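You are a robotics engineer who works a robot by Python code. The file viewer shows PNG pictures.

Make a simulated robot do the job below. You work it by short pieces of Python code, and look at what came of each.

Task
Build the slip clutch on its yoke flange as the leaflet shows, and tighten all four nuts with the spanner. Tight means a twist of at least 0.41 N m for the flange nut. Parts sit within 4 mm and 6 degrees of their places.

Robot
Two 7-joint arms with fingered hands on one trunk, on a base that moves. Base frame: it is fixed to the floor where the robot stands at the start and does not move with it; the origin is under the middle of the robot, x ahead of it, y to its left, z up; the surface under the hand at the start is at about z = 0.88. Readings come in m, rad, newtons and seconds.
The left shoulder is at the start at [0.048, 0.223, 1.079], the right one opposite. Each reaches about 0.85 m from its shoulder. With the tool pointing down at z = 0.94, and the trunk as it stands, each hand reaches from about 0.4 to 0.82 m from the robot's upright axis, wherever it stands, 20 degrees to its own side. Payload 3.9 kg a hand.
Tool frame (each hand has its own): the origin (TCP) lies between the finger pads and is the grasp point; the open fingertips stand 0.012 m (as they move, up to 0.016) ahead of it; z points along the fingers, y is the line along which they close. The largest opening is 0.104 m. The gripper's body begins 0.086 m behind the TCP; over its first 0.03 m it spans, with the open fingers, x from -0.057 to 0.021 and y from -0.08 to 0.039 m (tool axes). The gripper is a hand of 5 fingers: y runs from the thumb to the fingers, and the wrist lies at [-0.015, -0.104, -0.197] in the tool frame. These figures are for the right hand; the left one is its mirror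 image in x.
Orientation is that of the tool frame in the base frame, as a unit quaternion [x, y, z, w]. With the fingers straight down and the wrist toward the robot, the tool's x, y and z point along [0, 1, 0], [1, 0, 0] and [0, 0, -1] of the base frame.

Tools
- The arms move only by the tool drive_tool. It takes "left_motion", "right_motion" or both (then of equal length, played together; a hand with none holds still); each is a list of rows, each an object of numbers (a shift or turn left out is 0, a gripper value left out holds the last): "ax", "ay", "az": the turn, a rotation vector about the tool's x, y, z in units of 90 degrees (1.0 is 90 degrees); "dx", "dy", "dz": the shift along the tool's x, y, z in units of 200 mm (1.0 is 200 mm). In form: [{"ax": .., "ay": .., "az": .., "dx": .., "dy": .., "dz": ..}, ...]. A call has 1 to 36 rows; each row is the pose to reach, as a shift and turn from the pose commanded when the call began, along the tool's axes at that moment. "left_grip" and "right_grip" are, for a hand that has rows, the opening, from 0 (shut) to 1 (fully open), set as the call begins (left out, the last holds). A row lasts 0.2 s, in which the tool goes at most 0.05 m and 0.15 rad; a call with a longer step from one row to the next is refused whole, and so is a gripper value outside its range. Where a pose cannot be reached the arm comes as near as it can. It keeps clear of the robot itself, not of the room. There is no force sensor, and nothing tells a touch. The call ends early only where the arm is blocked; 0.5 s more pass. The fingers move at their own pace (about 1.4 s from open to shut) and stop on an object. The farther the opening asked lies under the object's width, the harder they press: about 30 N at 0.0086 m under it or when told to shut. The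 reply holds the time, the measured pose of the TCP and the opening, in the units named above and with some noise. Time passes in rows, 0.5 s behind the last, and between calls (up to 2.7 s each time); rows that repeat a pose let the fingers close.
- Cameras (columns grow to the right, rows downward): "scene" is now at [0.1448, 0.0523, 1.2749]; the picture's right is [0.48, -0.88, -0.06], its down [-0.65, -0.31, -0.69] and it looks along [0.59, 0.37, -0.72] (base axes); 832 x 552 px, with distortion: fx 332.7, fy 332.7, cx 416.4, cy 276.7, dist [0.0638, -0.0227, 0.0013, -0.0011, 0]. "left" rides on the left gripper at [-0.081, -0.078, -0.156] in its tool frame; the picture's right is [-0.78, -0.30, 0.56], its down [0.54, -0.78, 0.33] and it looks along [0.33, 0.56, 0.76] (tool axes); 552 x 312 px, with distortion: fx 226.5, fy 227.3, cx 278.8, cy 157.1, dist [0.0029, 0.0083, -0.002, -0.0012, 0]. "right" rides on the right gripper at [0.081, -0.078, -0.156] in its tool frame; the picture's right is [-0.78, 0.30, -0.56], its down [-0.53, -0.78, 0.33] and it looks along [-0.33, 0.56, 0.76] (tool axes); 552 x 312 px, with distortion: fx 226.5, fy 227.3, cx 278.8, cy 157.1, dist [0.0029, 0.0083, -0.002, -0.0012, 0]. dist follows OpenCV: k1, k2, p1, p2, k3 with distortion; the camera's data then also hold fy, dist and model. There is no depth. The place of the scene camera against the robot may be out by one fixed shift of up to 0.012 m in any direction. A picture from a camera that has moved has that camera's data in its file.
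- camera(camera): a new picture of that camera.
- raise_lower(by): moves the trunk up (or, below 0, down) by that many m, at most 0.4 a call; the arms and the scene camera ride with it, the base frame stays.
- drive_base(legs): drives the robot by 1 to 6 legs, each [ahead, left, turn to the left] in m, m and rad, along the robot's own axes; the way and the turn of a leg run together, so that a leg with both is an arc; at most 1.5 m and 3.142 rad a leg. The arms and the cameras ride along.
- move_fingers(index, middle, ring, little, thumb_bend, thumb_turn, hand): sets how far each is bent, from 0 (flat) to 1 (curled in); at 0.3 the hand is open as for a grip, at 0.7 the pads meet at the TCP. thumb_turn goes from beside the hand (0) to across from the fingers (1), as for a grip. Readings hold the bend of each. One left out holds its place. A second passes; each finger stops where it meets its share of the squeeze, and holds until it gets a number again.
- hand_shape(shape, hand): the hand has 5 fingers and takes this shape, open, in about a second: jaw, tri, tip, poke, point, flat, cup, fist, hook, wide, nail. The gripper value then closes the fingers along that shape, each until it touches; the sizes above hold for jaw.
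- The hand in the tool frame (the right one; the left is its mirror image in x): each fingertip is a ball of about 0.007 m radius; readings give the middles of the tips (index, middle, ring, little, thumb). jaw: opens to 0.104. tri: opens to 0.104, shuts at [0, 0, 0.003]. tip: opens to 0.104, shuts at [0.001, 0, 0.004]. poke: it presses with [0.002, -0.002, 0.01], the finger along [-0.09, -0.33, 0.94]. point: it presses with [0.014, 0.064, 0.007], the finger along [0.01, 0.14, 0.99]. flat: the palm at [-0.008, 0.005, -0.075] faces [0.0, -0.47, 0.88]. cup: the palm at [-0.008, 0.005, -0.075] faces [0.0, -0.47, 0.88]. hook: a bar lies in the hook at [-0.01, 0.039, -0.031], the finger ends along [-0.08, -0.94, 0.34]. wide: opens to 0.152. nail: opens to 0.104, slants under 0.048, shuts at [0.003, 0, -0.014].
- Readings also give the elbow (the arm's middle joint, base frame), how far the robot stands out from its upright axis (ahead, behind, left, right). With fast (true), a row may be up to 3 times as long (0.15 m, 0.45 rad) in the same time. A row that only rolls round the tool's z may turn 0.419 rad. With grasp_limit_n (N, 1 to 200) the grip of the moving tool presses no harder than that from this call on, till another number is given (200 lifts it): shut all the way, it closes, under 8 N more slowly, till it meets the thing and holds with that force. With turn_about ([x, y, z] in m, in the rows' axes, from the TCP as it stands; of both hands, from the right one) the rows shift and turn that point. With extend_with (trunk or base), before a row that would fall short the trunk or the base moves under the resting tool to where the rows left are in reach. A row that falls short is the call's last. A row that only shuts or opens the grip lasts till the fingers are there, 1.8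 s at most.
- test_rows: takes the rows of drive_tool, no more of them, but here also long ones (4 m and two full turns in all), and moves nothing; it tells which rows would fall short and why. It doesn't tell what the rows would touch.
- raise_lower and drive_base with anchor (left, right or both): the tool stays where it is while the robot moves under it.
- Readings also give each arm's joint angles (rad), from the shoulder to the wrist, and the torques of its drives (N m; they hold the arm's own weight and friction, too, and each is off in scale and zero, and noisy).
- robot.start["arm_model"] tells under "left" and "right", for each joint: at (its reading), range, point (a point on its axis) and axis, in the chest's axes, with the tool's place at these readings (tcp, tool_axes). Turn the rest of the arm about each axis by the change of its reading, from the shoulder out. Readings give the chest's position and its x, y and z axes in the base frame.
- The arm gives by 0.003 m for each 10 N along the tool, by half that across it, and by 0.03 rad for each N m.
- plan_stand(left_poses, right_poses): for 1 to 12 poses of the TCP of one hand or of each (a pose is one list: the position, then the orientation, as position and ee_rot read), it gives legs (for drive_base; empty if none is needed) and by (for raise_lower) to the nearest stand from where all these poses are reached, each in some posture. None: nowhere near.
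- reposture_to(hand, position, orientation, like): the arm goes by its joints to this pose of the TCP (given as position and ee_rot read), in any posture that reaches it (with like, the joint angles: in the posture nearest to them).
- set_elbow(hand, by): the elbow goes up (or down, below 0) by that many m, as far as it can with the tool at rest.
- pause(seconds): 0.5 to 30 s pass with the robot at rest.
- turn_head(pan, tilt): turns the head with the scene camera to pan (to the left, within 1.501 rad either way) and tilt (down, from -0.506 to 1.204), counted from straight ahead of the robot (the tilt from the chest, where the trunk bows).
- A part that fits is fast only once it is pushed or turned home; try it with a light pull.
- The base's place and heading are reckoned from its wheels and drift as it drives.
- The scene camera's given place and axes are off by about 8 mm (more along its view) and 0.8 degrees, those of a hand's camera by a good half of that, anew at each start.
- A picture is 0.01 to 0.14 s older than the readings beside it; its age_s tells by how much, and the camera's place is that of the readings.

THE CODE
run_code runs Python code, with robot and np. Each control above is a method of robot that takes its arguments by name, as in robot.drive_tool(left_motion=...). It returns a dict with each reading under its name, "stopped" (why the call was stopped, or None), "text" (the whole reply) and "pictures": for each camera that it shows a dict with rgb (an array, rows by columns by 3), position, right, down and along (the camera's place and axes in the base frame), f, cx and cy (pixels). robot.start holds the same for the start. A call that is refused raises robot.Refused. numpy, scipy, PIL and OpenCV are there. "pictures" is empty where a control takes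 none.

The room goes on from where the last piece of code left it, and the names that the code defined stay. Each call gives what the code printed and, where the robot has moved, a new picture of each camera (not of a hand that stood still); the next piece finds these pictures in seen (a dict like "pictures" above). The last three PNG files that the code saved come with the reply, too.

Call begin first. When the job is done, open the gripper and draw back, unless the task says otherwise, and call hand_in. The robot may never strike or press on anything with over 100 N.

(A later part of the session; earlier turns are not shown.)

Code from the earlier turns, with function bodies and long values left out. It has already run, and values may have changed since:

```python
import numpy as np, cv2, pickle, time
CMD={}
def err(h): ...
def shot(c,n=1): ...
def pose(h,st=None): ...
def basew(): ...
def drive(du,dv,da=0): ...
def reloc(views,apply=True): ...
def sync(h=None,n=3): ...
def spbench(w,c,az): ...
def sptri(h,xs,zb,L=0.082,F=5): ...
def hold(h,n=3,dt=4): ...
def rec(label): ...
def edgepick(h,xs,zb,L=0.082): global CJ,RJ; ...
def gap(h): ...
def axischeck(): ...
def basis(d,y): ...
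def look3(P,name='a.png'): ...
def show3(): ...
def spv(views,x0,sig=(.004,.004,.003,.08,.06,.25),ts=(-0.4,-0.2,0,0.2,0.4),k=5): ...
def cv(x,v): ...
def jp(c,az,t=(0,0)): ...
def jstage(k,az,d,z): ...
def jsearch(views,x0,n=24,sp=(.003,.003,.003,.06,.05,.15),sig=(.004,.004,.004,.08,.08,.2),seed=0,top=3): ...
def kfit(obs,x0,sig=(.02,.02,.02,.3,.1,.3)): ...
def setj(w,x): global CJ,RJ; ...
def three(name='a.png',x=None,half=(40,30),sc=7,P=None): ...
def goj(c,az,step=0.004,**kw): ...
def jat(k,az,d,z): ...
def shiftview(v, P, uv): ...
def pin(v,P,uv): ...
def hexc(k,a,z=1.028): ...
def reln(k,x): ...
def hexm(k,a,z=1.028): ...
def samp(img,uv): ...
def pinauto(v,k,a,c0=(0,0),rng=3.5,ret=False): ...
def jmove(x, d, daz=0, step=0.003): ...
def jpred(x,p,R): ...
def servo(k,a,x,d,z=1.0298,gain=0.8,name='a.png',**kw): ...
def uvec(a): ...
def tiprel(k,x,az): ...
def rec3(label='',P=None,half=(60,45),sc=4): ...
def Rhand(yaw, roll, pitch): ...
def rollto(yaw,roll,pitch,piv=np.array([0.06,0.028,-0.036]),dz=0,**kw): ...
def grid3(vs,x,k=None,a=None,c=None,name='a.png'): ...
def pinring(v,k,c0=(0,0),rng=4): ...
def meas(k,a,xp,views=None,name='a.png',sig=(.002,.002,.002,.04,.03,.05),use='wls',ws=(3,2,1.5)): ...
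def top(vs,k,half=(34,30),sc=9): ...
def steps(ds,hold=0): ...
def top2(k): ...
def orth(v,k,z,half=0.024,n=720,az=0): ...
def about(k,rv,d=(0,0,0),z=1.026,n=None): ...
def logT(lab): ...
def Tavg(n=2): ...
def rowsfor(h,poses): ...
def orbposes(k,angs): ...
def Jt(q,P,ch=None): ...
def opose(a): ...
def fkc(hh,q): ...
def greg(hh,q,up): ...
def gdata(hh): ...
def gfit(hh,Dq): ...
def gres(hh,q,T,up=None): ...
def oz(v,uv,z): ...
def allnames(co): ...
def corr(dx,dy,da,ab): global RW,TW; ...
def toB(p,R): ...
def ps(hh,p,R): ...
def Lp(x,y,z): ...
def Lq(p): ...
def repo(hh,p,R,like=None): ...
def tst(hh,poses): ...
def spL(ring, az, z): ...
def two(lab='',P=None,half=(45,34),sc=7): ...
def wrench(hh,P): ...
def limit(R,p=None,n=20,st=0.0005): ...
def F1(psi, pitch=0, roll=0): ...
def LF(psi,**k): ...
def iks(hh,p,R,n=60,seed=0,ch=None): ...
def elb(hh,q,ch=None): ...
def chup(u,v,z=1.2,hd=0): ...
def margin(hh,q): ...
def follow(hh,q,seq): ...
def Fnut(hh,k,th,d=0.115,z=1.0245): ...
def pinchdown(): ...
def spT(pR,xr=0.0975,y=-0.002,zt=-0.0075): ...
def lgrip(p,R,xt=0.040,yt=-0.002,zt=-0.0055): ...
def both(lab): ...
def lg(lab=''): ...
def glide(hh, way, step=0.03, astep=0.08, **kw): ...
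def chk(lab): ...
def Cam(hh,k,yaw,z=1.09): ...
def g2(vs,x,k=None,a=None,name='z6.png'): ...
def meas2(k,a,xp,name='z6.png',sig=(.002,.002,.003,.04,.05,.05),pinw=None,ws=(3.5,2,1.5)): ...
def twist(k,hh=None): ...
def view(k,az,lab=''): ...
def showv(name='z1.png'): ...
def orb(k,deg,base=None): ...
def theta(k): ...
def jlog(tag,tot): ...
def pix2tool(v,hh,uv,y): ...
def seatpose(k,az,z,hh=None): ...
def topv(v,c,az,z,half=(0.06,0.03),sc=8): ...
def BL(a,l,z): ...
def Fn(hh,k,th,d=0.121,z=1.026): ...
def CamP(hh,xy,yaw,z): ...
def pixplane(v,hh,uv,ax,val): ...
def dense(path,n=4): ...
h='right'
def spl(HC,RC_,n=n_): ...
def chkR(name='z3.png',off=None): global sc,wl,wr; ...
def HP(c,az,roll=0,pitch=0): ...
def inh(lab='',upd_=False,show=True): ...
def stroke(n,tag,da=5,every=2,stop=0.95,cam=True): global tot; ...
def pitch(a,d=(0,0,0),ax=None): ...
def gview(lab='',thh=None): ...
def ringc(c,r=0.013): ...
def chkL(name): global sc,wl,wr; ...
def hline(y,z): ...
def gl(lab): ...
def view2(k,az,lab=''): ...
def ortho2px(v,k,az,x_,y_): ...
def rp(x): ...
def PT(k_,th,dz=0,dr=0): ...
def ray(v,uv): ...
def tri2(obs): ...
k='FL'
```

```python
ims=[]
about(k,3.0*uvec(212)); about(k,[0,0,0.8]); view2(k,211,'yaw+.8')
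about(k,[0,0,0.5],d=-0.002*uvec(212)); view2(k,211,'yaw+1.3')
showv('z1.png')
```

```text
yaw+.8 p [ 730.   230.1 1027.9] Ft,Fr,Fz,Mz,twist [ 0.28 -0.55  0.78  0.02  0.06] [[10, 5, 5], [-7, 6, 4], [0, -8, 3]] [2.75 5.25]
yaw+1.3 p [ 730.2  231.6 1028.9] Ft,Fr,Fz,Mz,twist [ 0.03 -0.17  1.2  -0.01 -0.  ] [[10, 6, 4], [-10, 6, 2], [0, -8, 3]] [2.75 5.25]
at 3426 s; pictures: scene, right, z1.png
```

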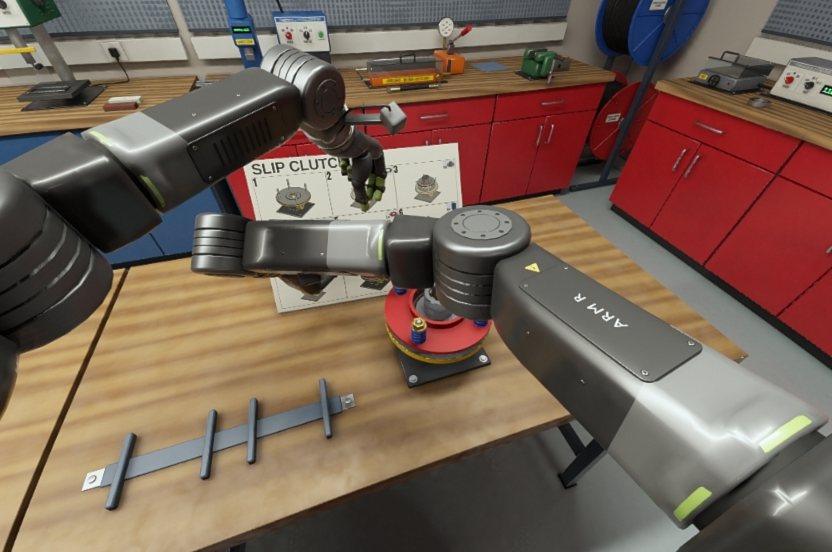

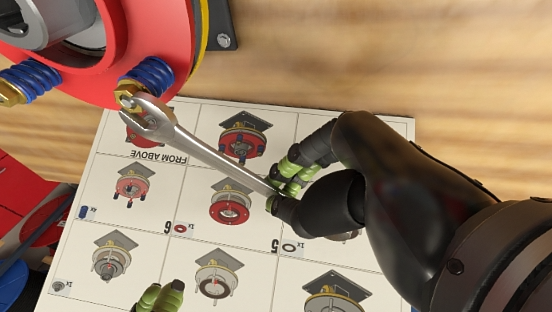

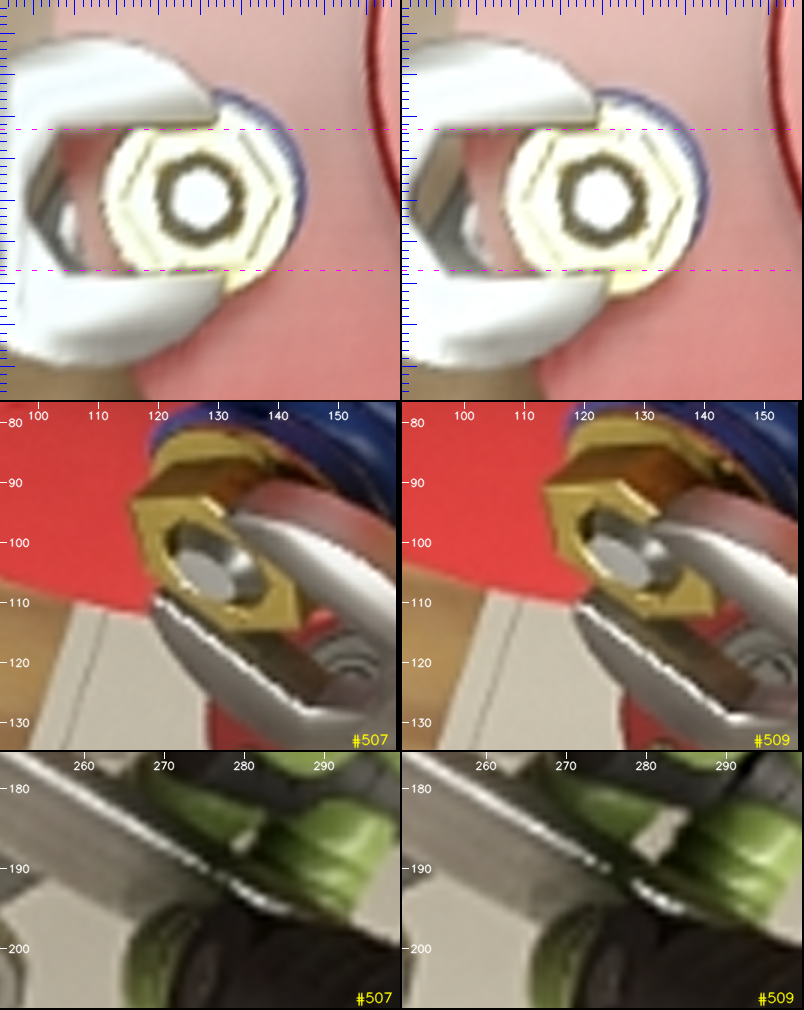

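```python
ims=[]
about(k,[0,0,0.3],d=-0.005*uvec(214)); view2(k,211,'out')
steps([-0.002*uvec(214)+np.array([0,0,0.008]),np.array([0,0,0.014])]); view2(k,211,'up')
showv('z1.png')
```

```text
out p [ 735.4  235.1 1029.6] Ft,Fr,Fz,Mz,twist [0.02 0.46 1.09 0.04 0.04] [[11, 5, 5], [-9, 5, 4], [0, -8, 2]] [3.   5.25]
up p [ 738.1  236.7 1050.2] Ft,Fr,Fz,Mz,twist [0.71 0.43 0.89 0.   0.1 ] [[10, 5, 4], [-9, 5, 4], [0, -8, 2]] [3.   5.25]
at 3430 s; pictures: scene, right, z1.png
```

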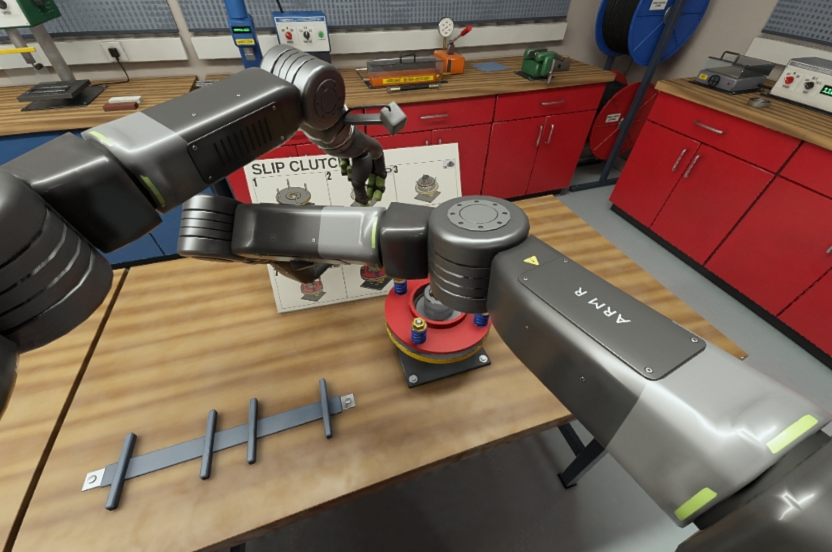

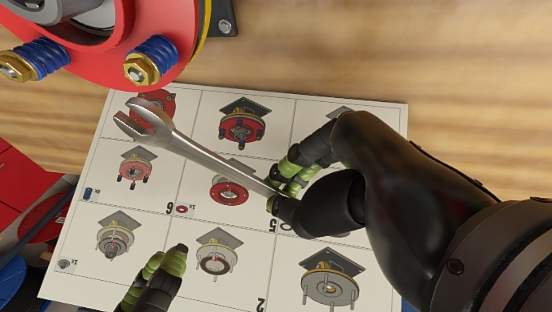

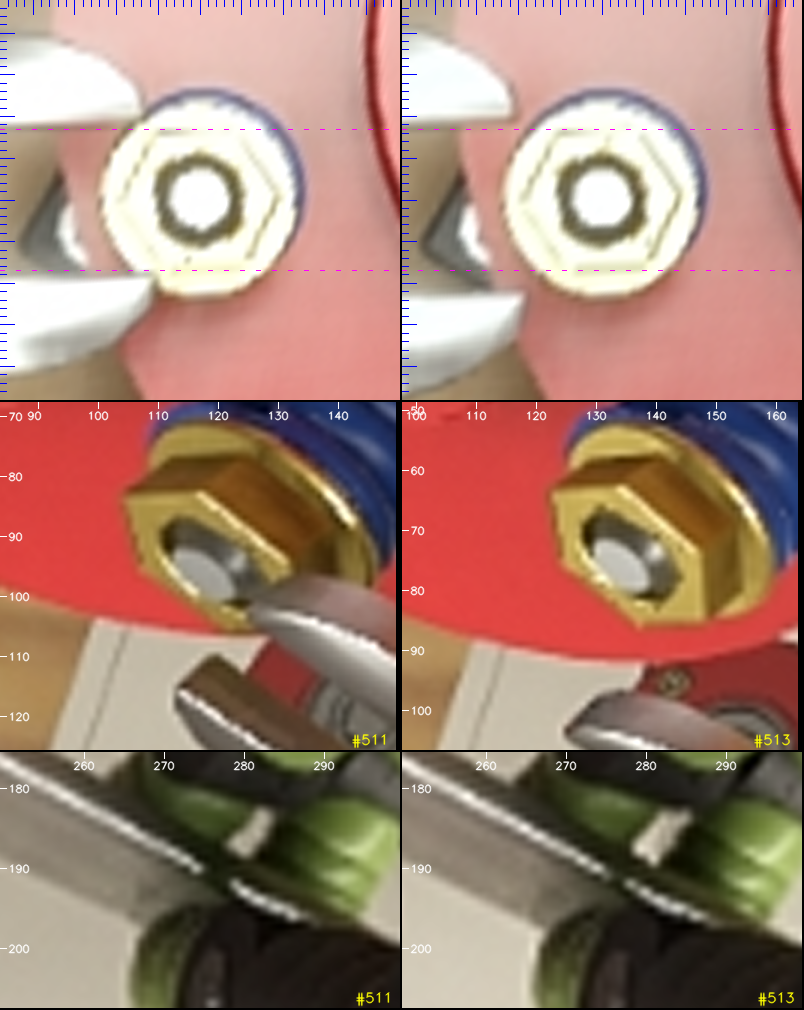

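```python
way=[PT('FL',t,dz=0.023,dr=0.006) for t in np.linspace(54,105,7)]
r=glide(h,way,step=0.02,astep=0.06); print(r['stopped'],err(h))
e0=pose(h)[0]-CMD[h][0]
r=drive(-0.108,0.0); sync()
x=reloc([shot('scene',2)]); sync(); print(basew(),pose('right')[0],pose('left')[0])
k='NL'
glide('left',[Cam('left','NL',-35,1.115)],step=0.01)
glide(h,[PT('NL',105,dz=0.020,dr=0.004)],step=0.006)
ims=[]; view2('NL',269,'hi')
steps([np.array([0,0,-0.005])]); view2('NL',269,'-5'); showv('z1.png')
```

```text
None (array([ 0.2083, -1.9043, -1.2167]), array([ 0.1108, -0.0839, -0.2709]))
drive None [ 0.0241  0.2622 -0.0101]
reloc mm [0.3403 0.4213] deg -0.05568303393066327 [194] 0.26580877891069576
[ 0.0247  0.2632 -0.0111] [0.5056 0.2532 1.051 ] [0.6471 0.158  1.1146]
hi p [ 504.   250.4 1048.4] Ft,Fr,Fz,Mz,twist [ 0.17  0.25  0.79 -0.    0.02] [[9, 5, 4], [-8, 6, 3], [0, -9, 3]] [2. 5.]
-5 p [ 503.9  250.2 1045.9] Ft,Fr,Fz,Mz,twist [-0.67 -0.29  1.39  0.   -0.08] [[9, 5, 4], [-8, 5, 3], [0, -9, 3]] [2.   4.75]
at 3441 s; pictures: scene, right, left, z1.png
```

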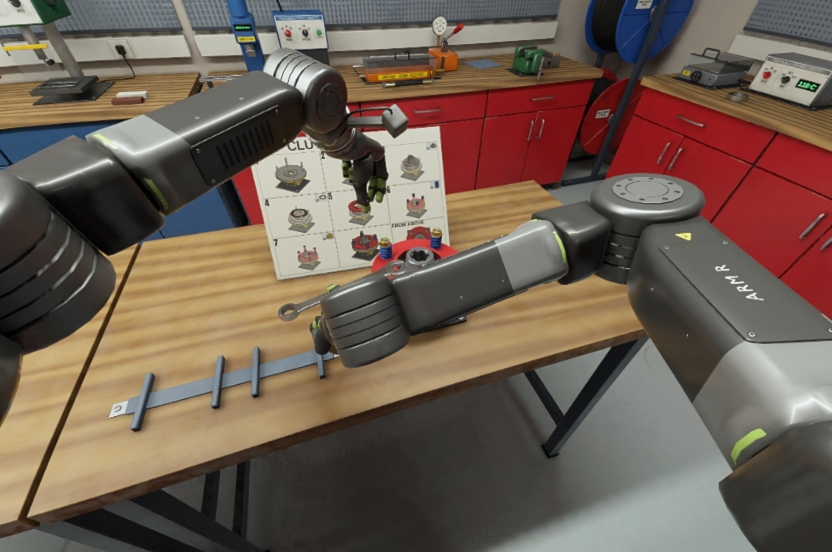

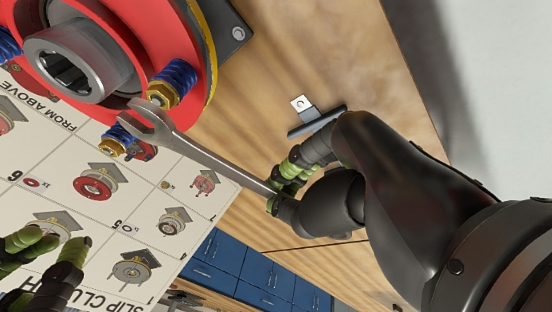

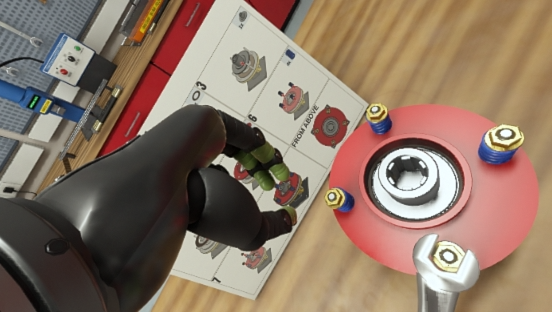

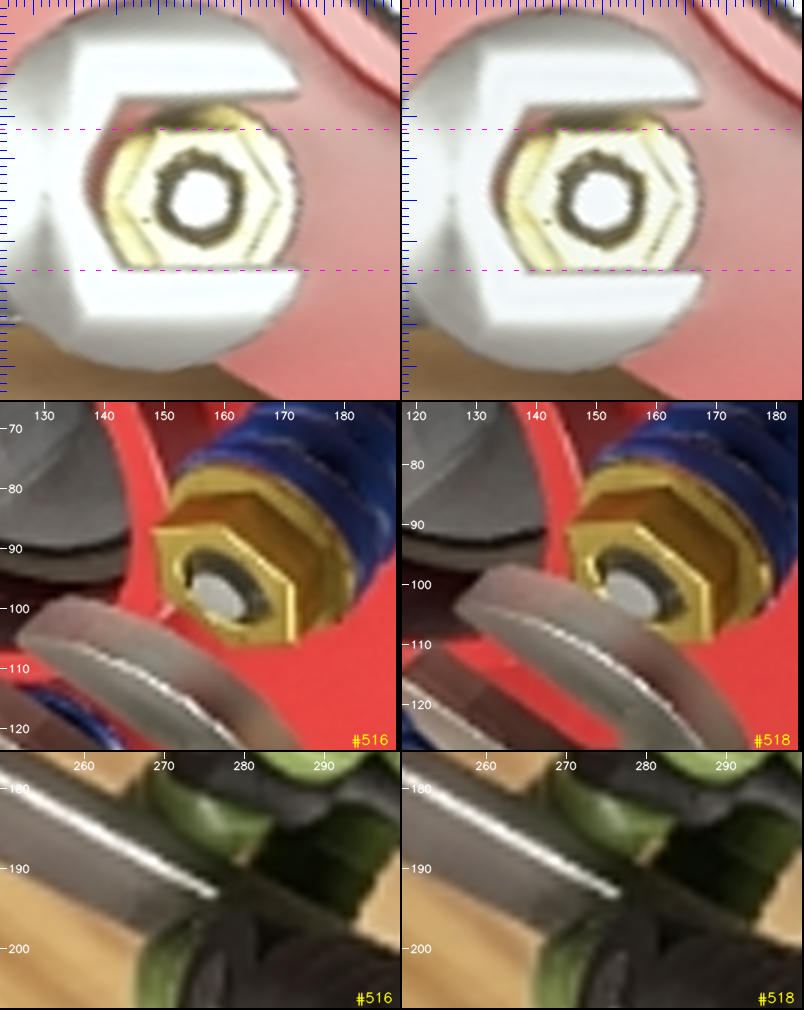

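```python
ims=[]; ex=uvec(268); ey=uvec(358)
about(k,[0,0,-1.8],d=-0.0014*ey-0.001*ex); steps([np.array([0,0,-0.008])]); view2('NL',268,'-13')
steps([np.array([0,0,-0.003])]); view2('NL',268,'-16'); showv('z1.png')
```

```text
-13 p [ 507.2  252.7 1037. ] Ft,Fr,Fz,Mz,twist [ 0.51  0.    0.65 -0.01  0.05] [[10, 5, 4], [-8, 6, 3], [0, -9, 3]] [2. 5.]
-16 p [ 506.9  251.9 1035. ] Ft,Fr,Fz,Mz,twist [ 1.53  0.15  0.07 -0.02  0.17] [[10, 5, 4], [-8, 6, 3], [0, -9, 3]] [2.   4.75]
at 3444 s; pictures: scene, right, z1.png
```

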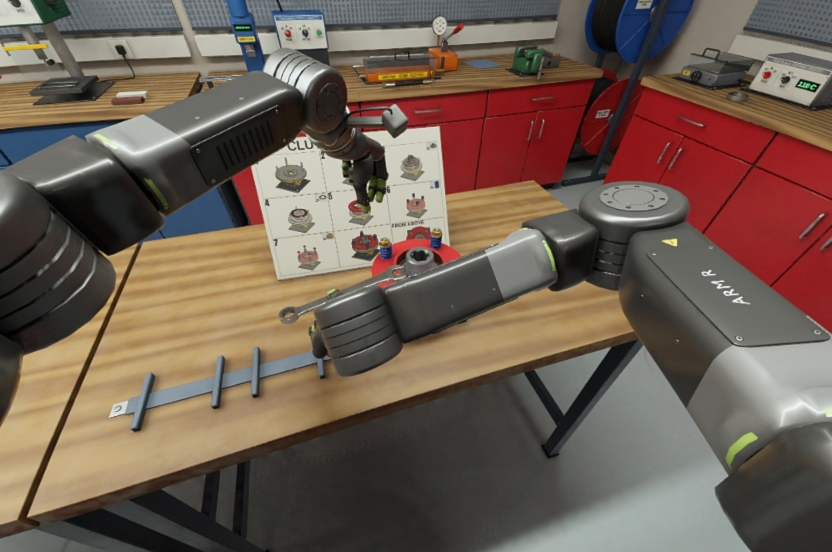

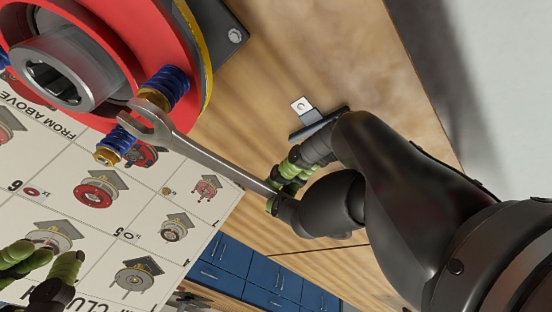

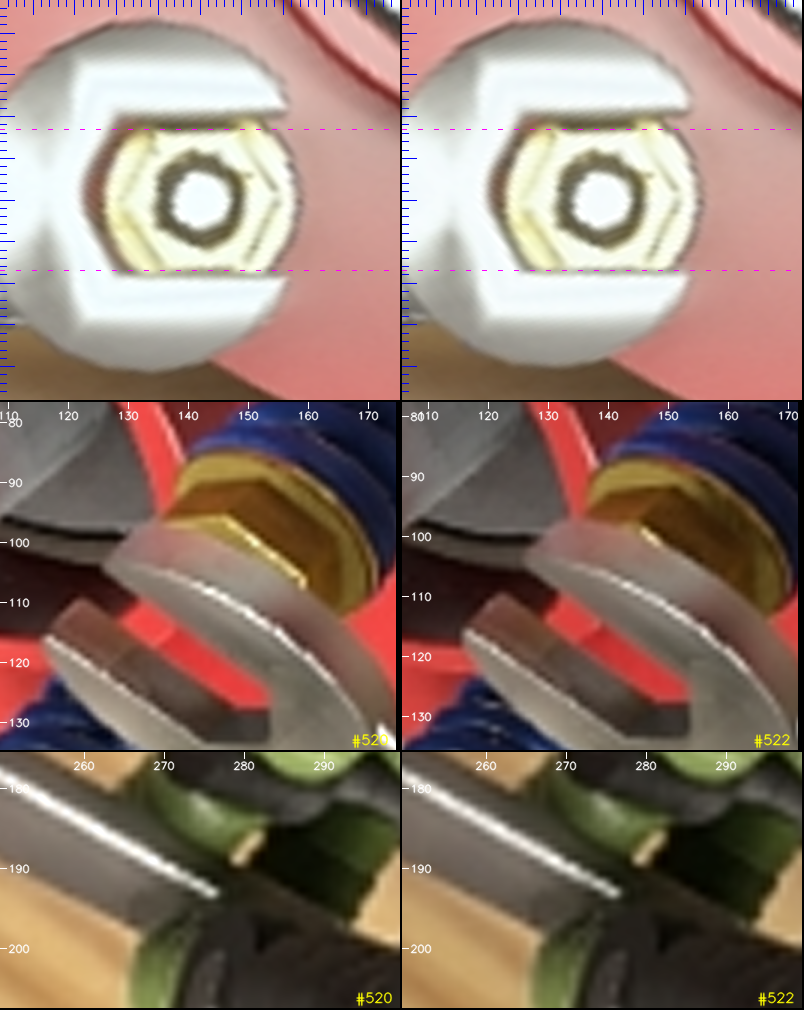

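```python
ims=[]
steps([np.array([0,0,-0.003])-0.0005*ey-0.001*ex]); view2('NL',268,'-19')
steps([np.array([0,0,-0.002])]); view2('NL',268,'-21'); showv('z1.png')
```

```text
-19 p [ 505.8  253.4 1030.5] Ft,Fr,Fz,Mz,twist [-0.79 -0.38  1.27  0.03 -0.07] [[9, 5, 6], [-10, 5, 3], [0, -9, 3]] [2. 5.]
-21 p [ 505.5  253.  1028.6] Ft,Fr,Fz,Mz,twist [0.86 0.82 0.17 0.1  0.21] [[9, 6, 4], [-10, 7, 4], [0, -9, 3]] [2.   4.75]
at 3446 s; pictures: scene, right, z1.png
```

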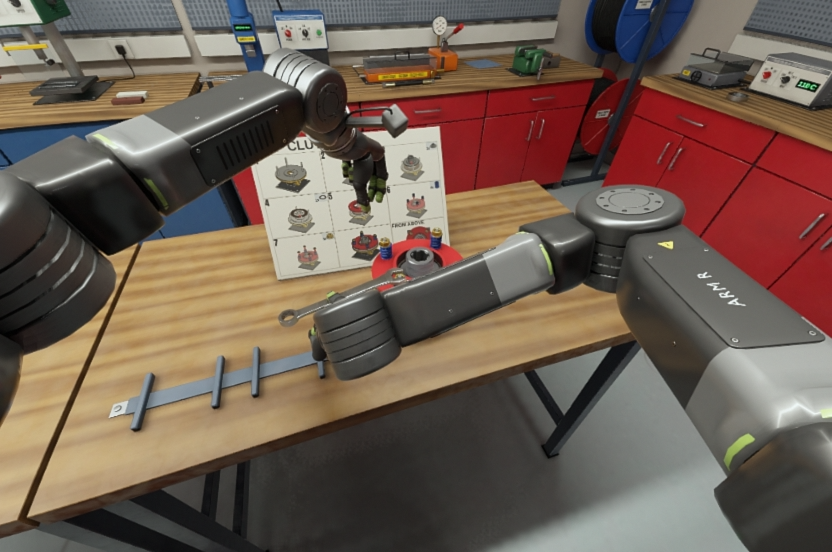

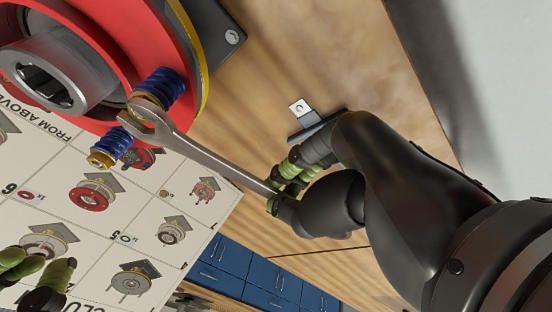

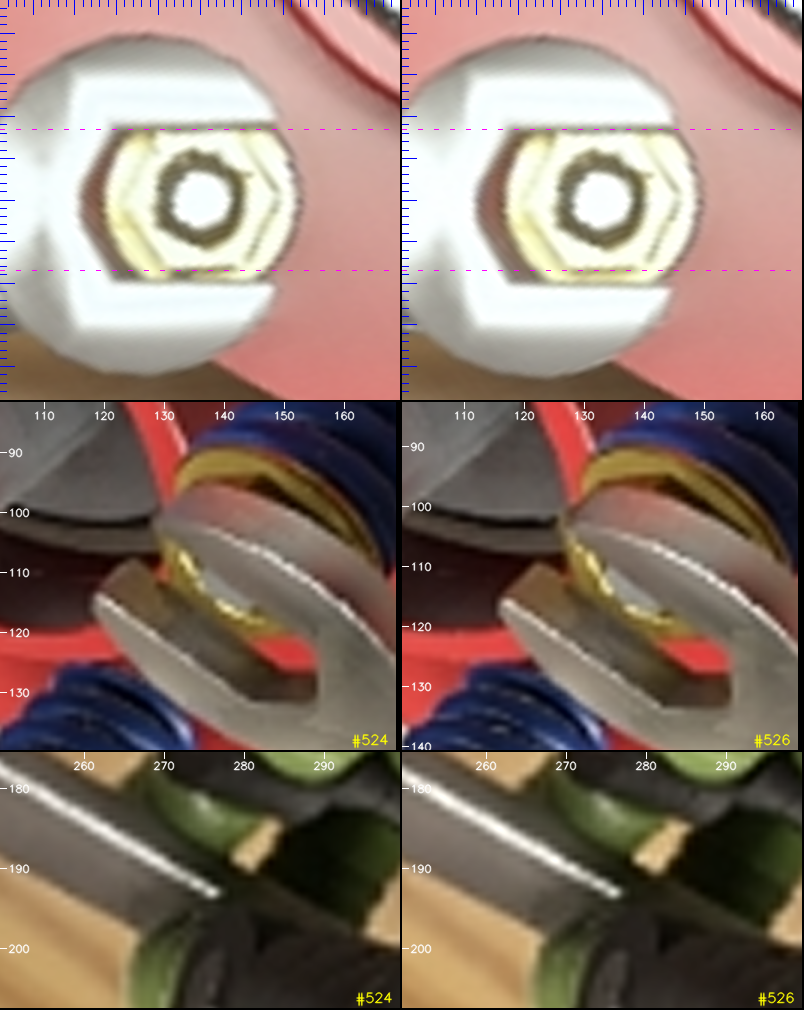

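```python
ims=[]
steps([0.0009*ey]); view2('NL',268,'y')
steps([np.array([0,0,-0.0025])]); view2('NL',268,'dn'); showv('z1.png')
```

```text
y p [ 505.5  252.8 1028.3] Ft,Fr,Fz,Mz,twist [ 0.55 -0.05  0.19  0.02  0.09] [[9, 5, 4], [-10, 7, 4], [0, -9, 3]] [2.25 5.  ]
dn p [ 506.2  253.  1026.1] Ft,Fr,Fz,Mz,twist [ 0.69 -0.13 -0.16  0.06  0.14] [[9, 4, 4], [-10, 7, 4], [0, -9, 3]] [2.25 5.  ]
at 3447 s; pictures: scene, z1.png
```

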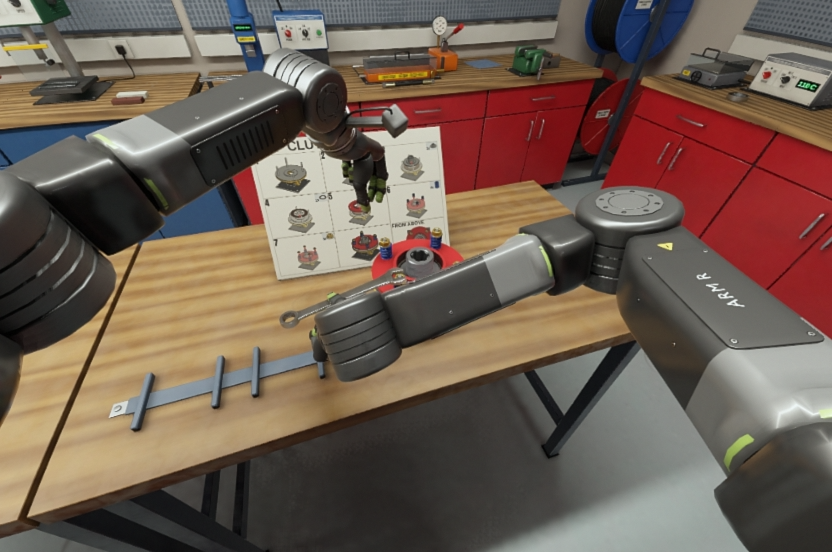

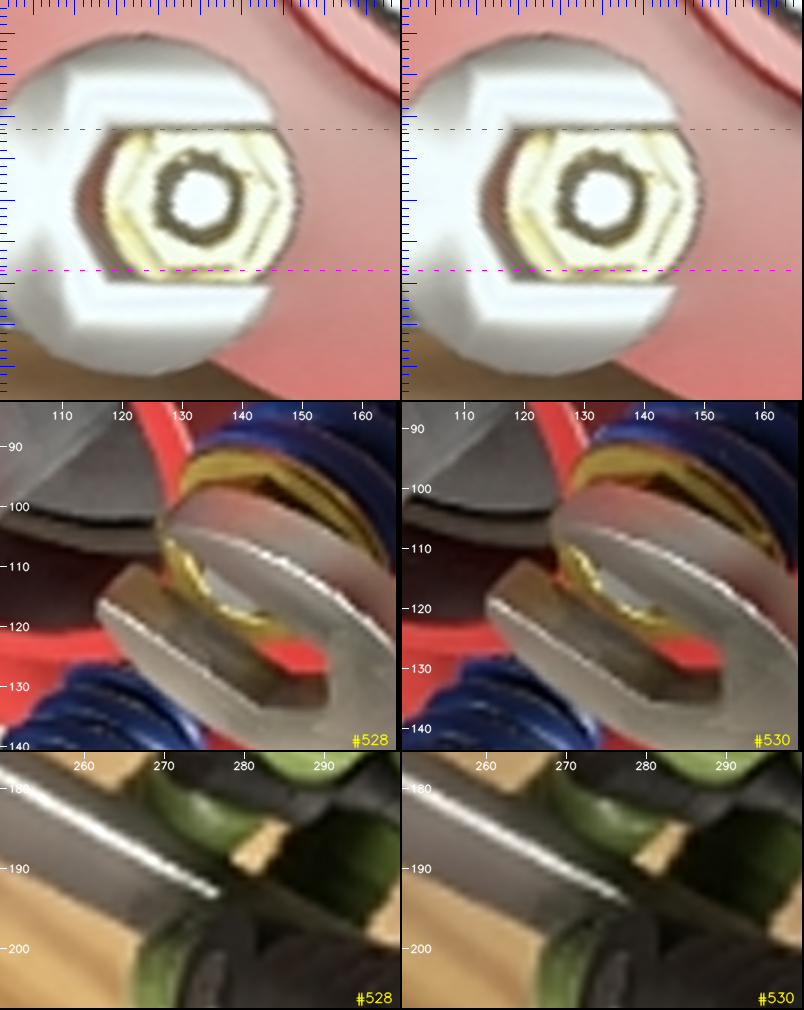

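```python
ims=[]
steps([0.0008*ey+0.0005*ex]); view2('NL',268,'y')
about(k,[0,0,-0.6]); view2('NL',268,'yaw'); showv('z1.png')
```

```text
y p [ 508.6  252.7 1025.5] Ft,Fr,Fz,Mz,twist [0.48 0.21 0.18 0.   0.06] [[9, 4, 4], [-10, 7, 4], [0, -9, 3]] [2.25 5.  ]
yaw p [ 510.1  252.8 1025.5] Ft,Fr,Fz,Mz,twist [-0.46  0.69  0.59  0.09  0.03] [[9, 4, 4], [-10, 7, 4], [0, -9, 3]] [2. 5.]
at 3448 s; pictures: scene, z1.png
```

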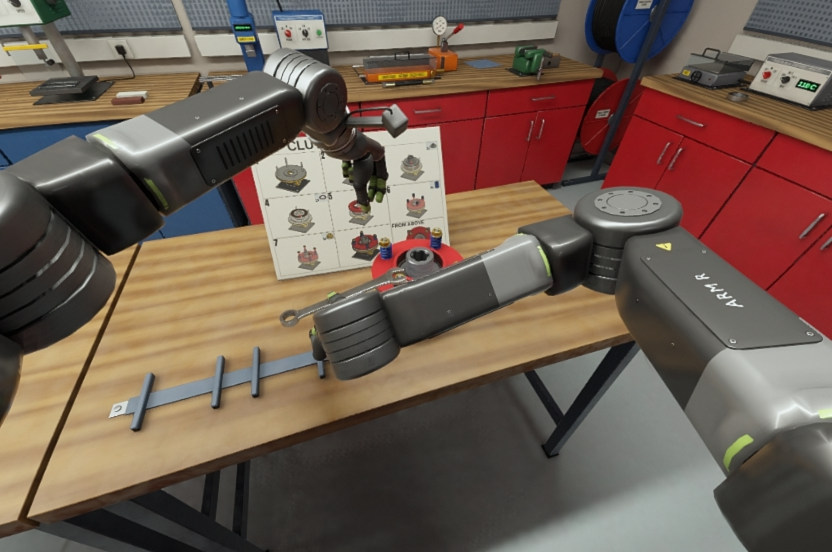

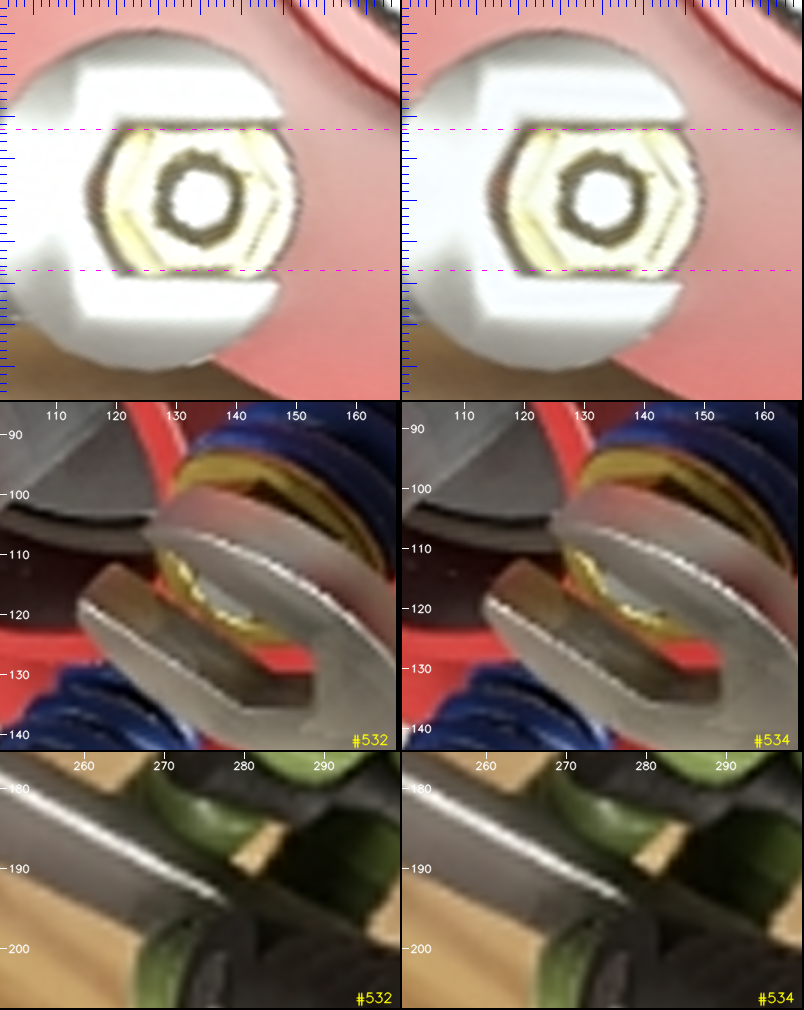

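```python
ims=[]
about(k,-3.0*ex,z=1.029); view2('NL',268,'roll')
steps([-0.0008*ey]); view2('NL',268,'y'); showv('z1.png')
```

```text
roll p [ 508.9  252.1 1027.7] Ft,Fr,Fz,Mz,twist [ 0.67  0.04 -0.04 -0.01  0.07] [[9, 4, 4], [-10, 7, 4], [0, -9, 3]] [2.25 5.  ]
y p [ 508.4  253.3 1027.7] Ft,Fr,Fz,Mz,twist [0.81 0.37 0.29 0.13 0.23] [[9, 4, 4], [-10, 7, 4], [0, -9, 3]] [2. 5.]
at 3449 s; pictures: scene, right, z1.png
```

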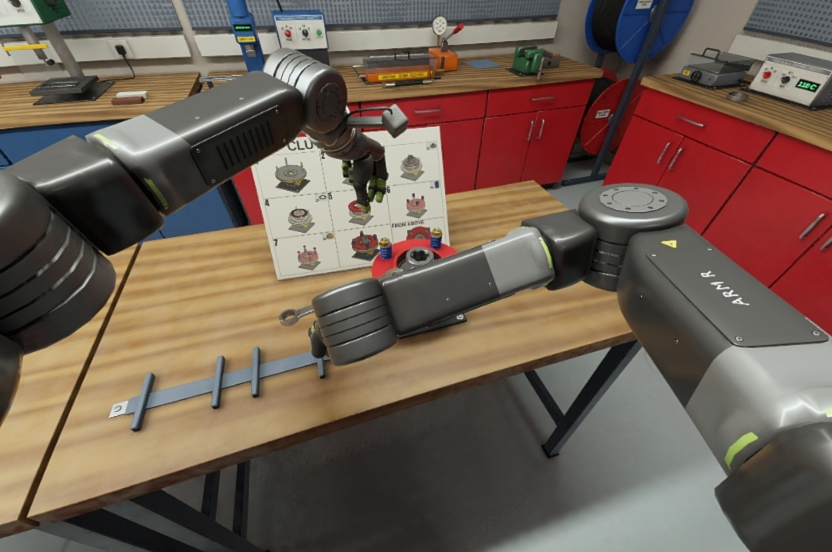

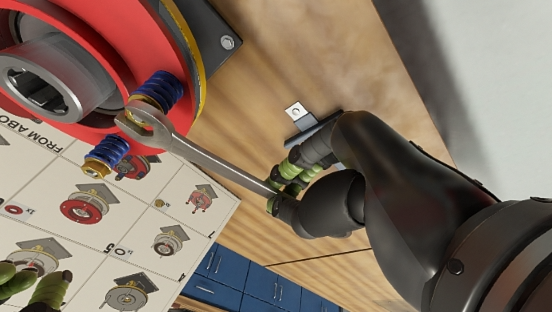

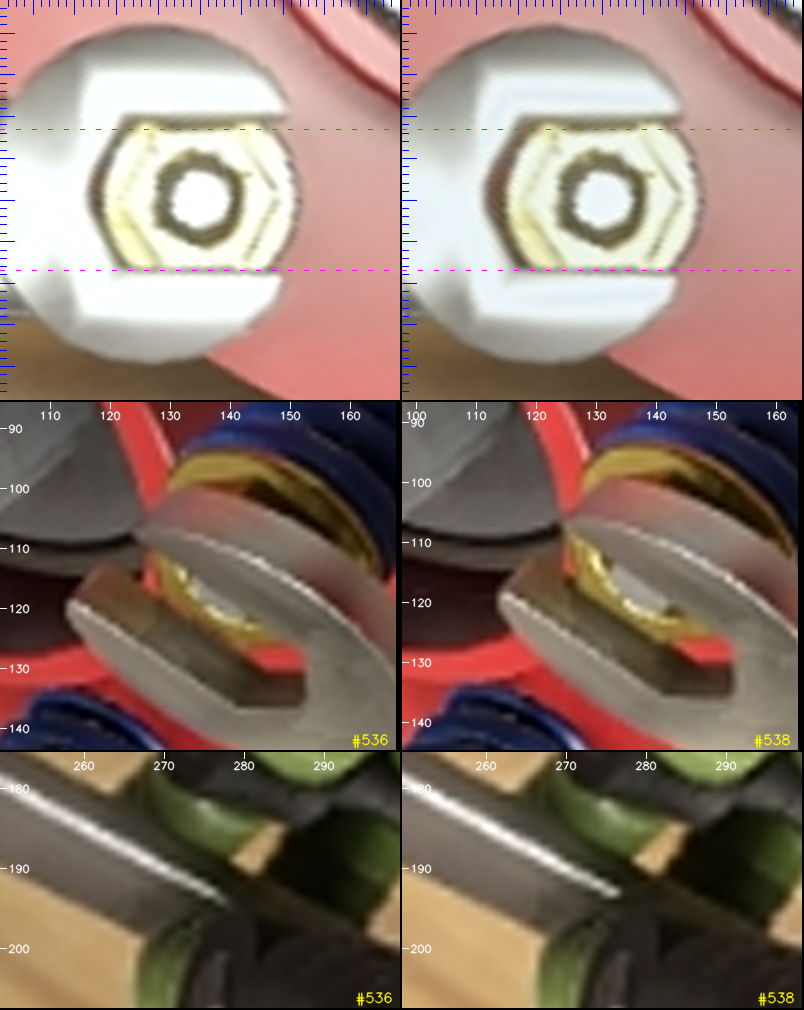

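```python
ims=[]
about(k,1.5*ex+np.array([0,0,0.6]),d=-0.0005*ey+np.array([0,0,-0.001]),z=1.029); view2('NL',268,'a')
about(k,[0,0,-0.8],d=0.001*ex+np.array([0,0,-0.002])); view2('NL',268,'b'); showv('z1.png')
```

```text
a p [ 506.9  253.5 1026.1] Ft,Fr,Fz,Mz,twist [-0.46  0.26  0.91  0.1   0.05] [[9, 4, 4], [-10, 7, 4], [0, -9, 3]] [2. 5.]
b p [ 508.8  253.1 1023.2] Ft,Fr,Fz,Mz,twist [-0.23 -0.27  0.99  0.03  0.  ] [[9, 4, 4], [-10, 7, 4], [0, -9, 3]] [2.   4.75]
at 3451 s; pictures: scene, right, z1.png
```

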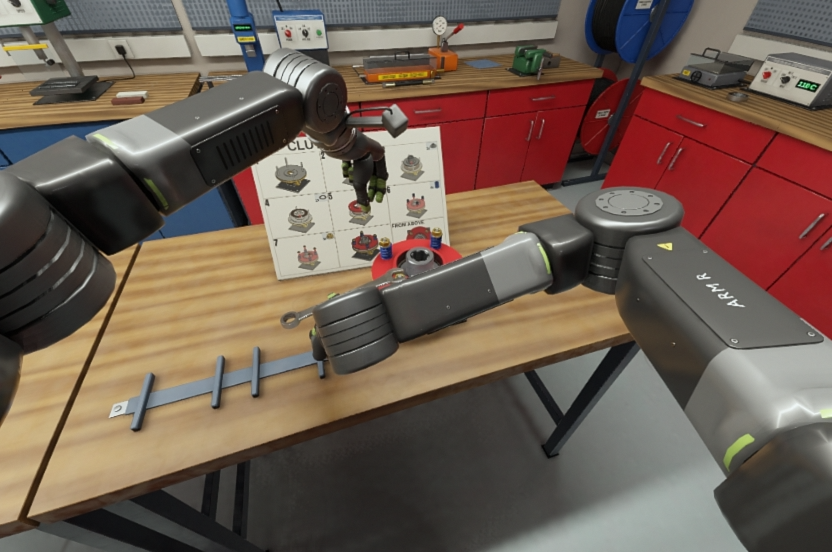

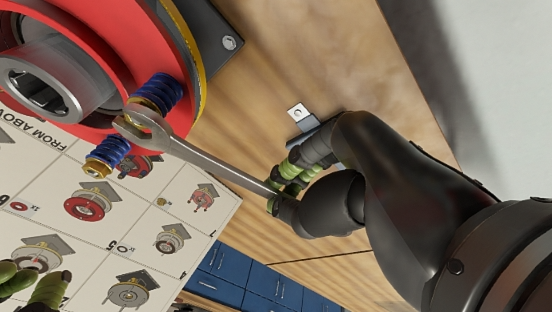

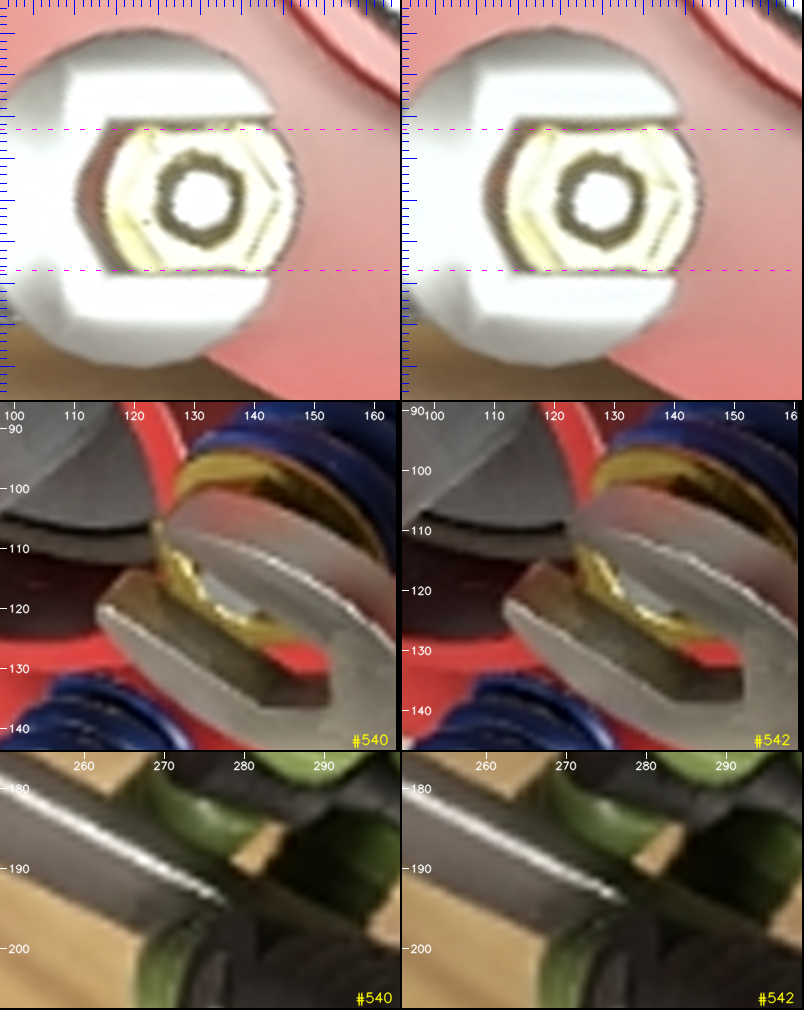

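```python
ims=[]
steps([-0.0007*ey]); view2('NL',268,'a')
about(k,[0,0,1.0]); view2('NL',268,'b'); showv('z1.png')
```

```text
a p [ 508.4  253.  1023.1] Ft,Fr,Fz,Mz,twist [-0.07  0.11  0.33  0.1   0.09] [[9, 4, 4], [-10, 7, 3], [-1, -9, 3]] [2. 5.]
b p [ 505.9  250.7 1025. ] Ft,Fr,Fz,Mz,twist [-0.33 -0.04  0.74  0.02 -0.02] [[8, 4, 4], [-10, 7, 3], [-1, -9, 3]] [2. 5.]
at 3452 s; pictures: scene, z1.png
```

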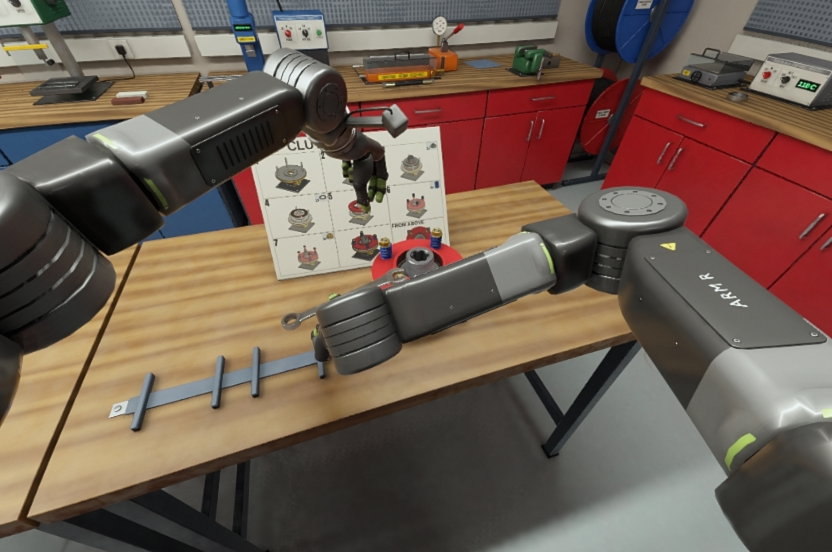

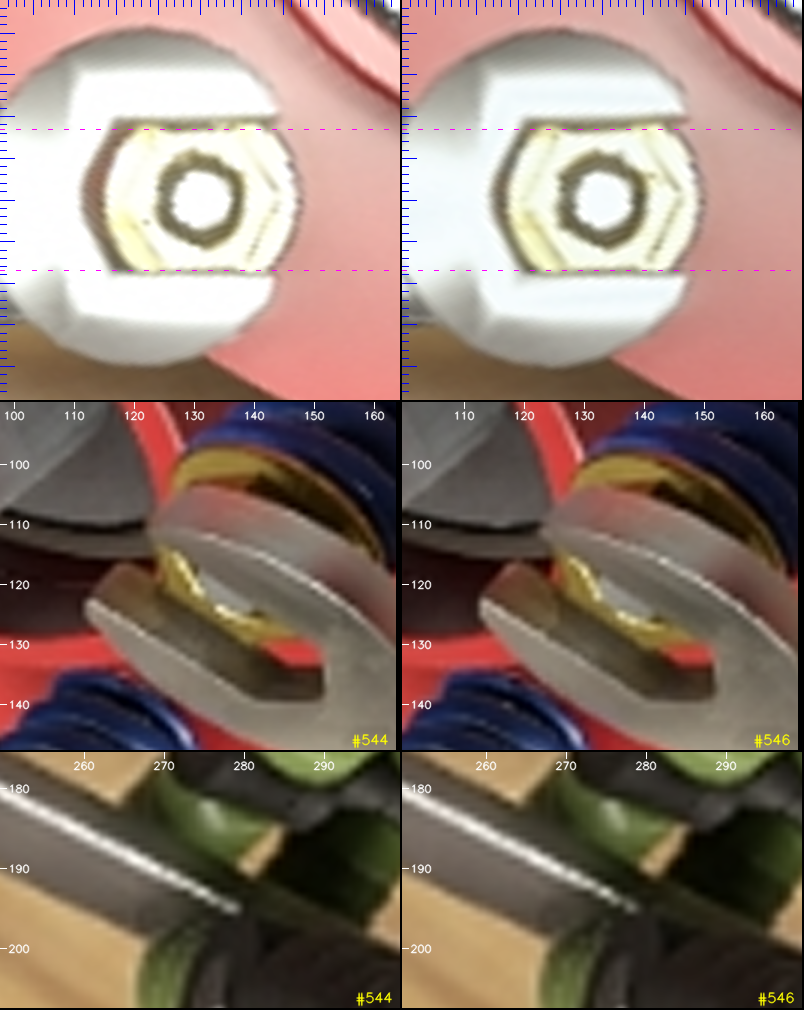

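```python
ims=[]
steps([np.array([0,0,0.003])]); view2('NL',268,'a')
steps([-0.0004*ey-0.001*ex]); view2('NL',268,'b'); showv('z1.png')
```

```text
a p [ 505.4  251.5 1027.1] Ft,Fr,Fz,Mz,twist [-0.95 -0.16  1.55 -0.03 -0.14] [[10, 4, 4], [-10, 7, 3], [-1, -9, 3]] [2. 5.]
b p [ 505.5  251.  1026.8] Ft,Fr,Fz,Mz,twist [-1.2  -0.04  1.83  0.01 -0.13] [[10, 4, 4], [-10, 7, 3], [-1, -9, 3]] [2. 5.]
at 3454 s; pictures: scene, z1.png
```

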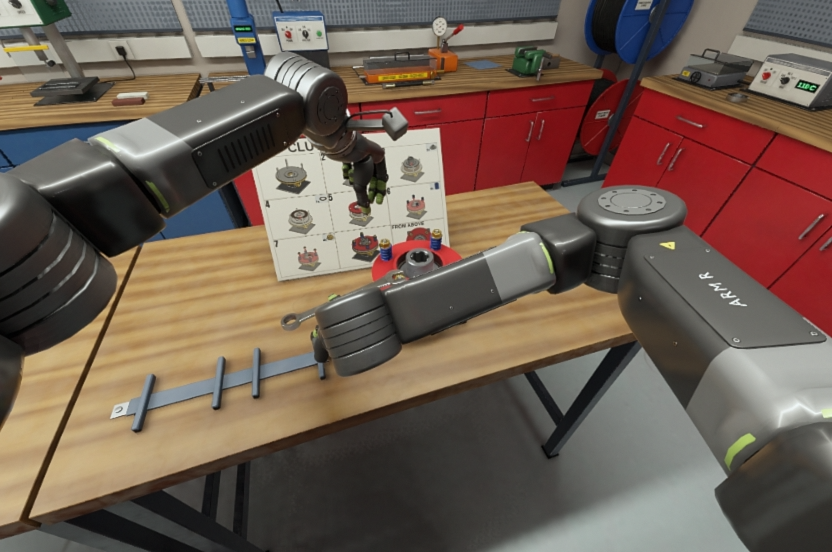

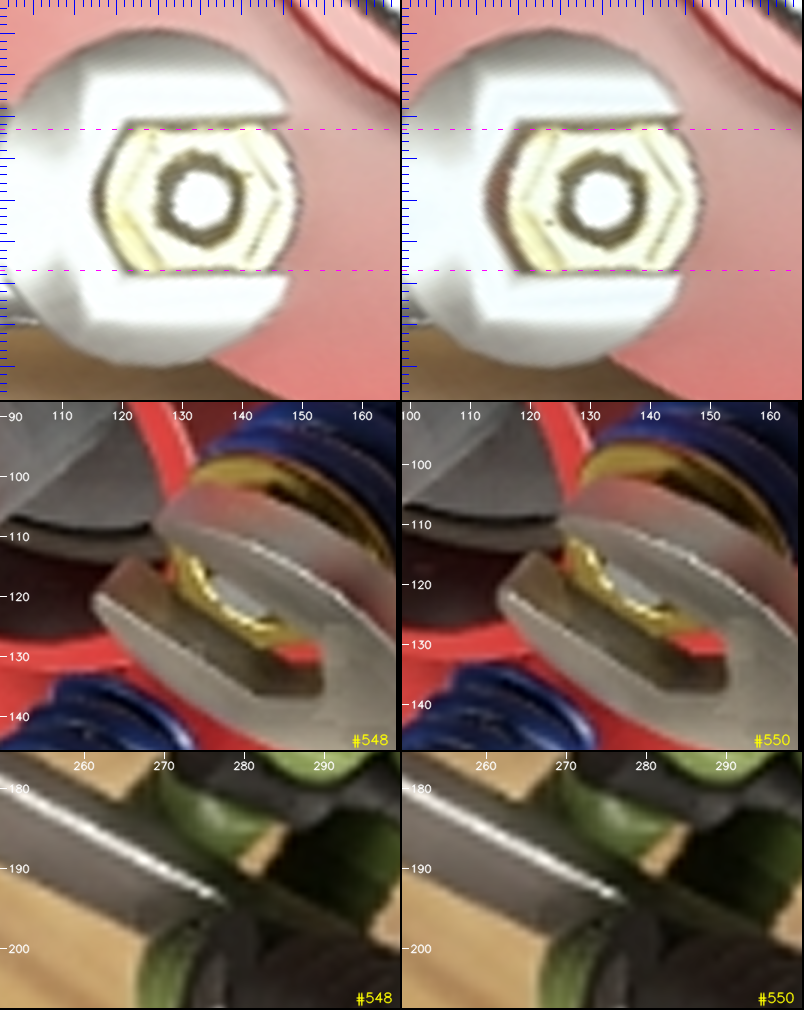

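```python
ims=[]
about(k,[0,0,-1.3],d=np.array([0,0,-0.0015])); view2('NL',268,'a')
about(k,[0,0,-1.2],d=np.array([0,0,-0.001])); view2('NL',268,'b'); showv('z1.png')
```

```text
a p [ 508.8  253.3 1024.4] Ft,Fr,Fz,Mz,twist [0.13 0.27 0.45 0.14 0.16] [[9, 4, 4], [-10, 7, 3], [-1, -9, 3]] [2. 5.]
b p [ 508.5  253.4 1023.5] Ft,Fr,Fz,Mz,twist [-1.    0.1   0.67  0.09 -0.04] [[9, 4, 4], [-10, 7, 3], [-1, -9, 3]] [2.25 5.  ]
at 3456 s; pictures: scene, right, z1.png
```

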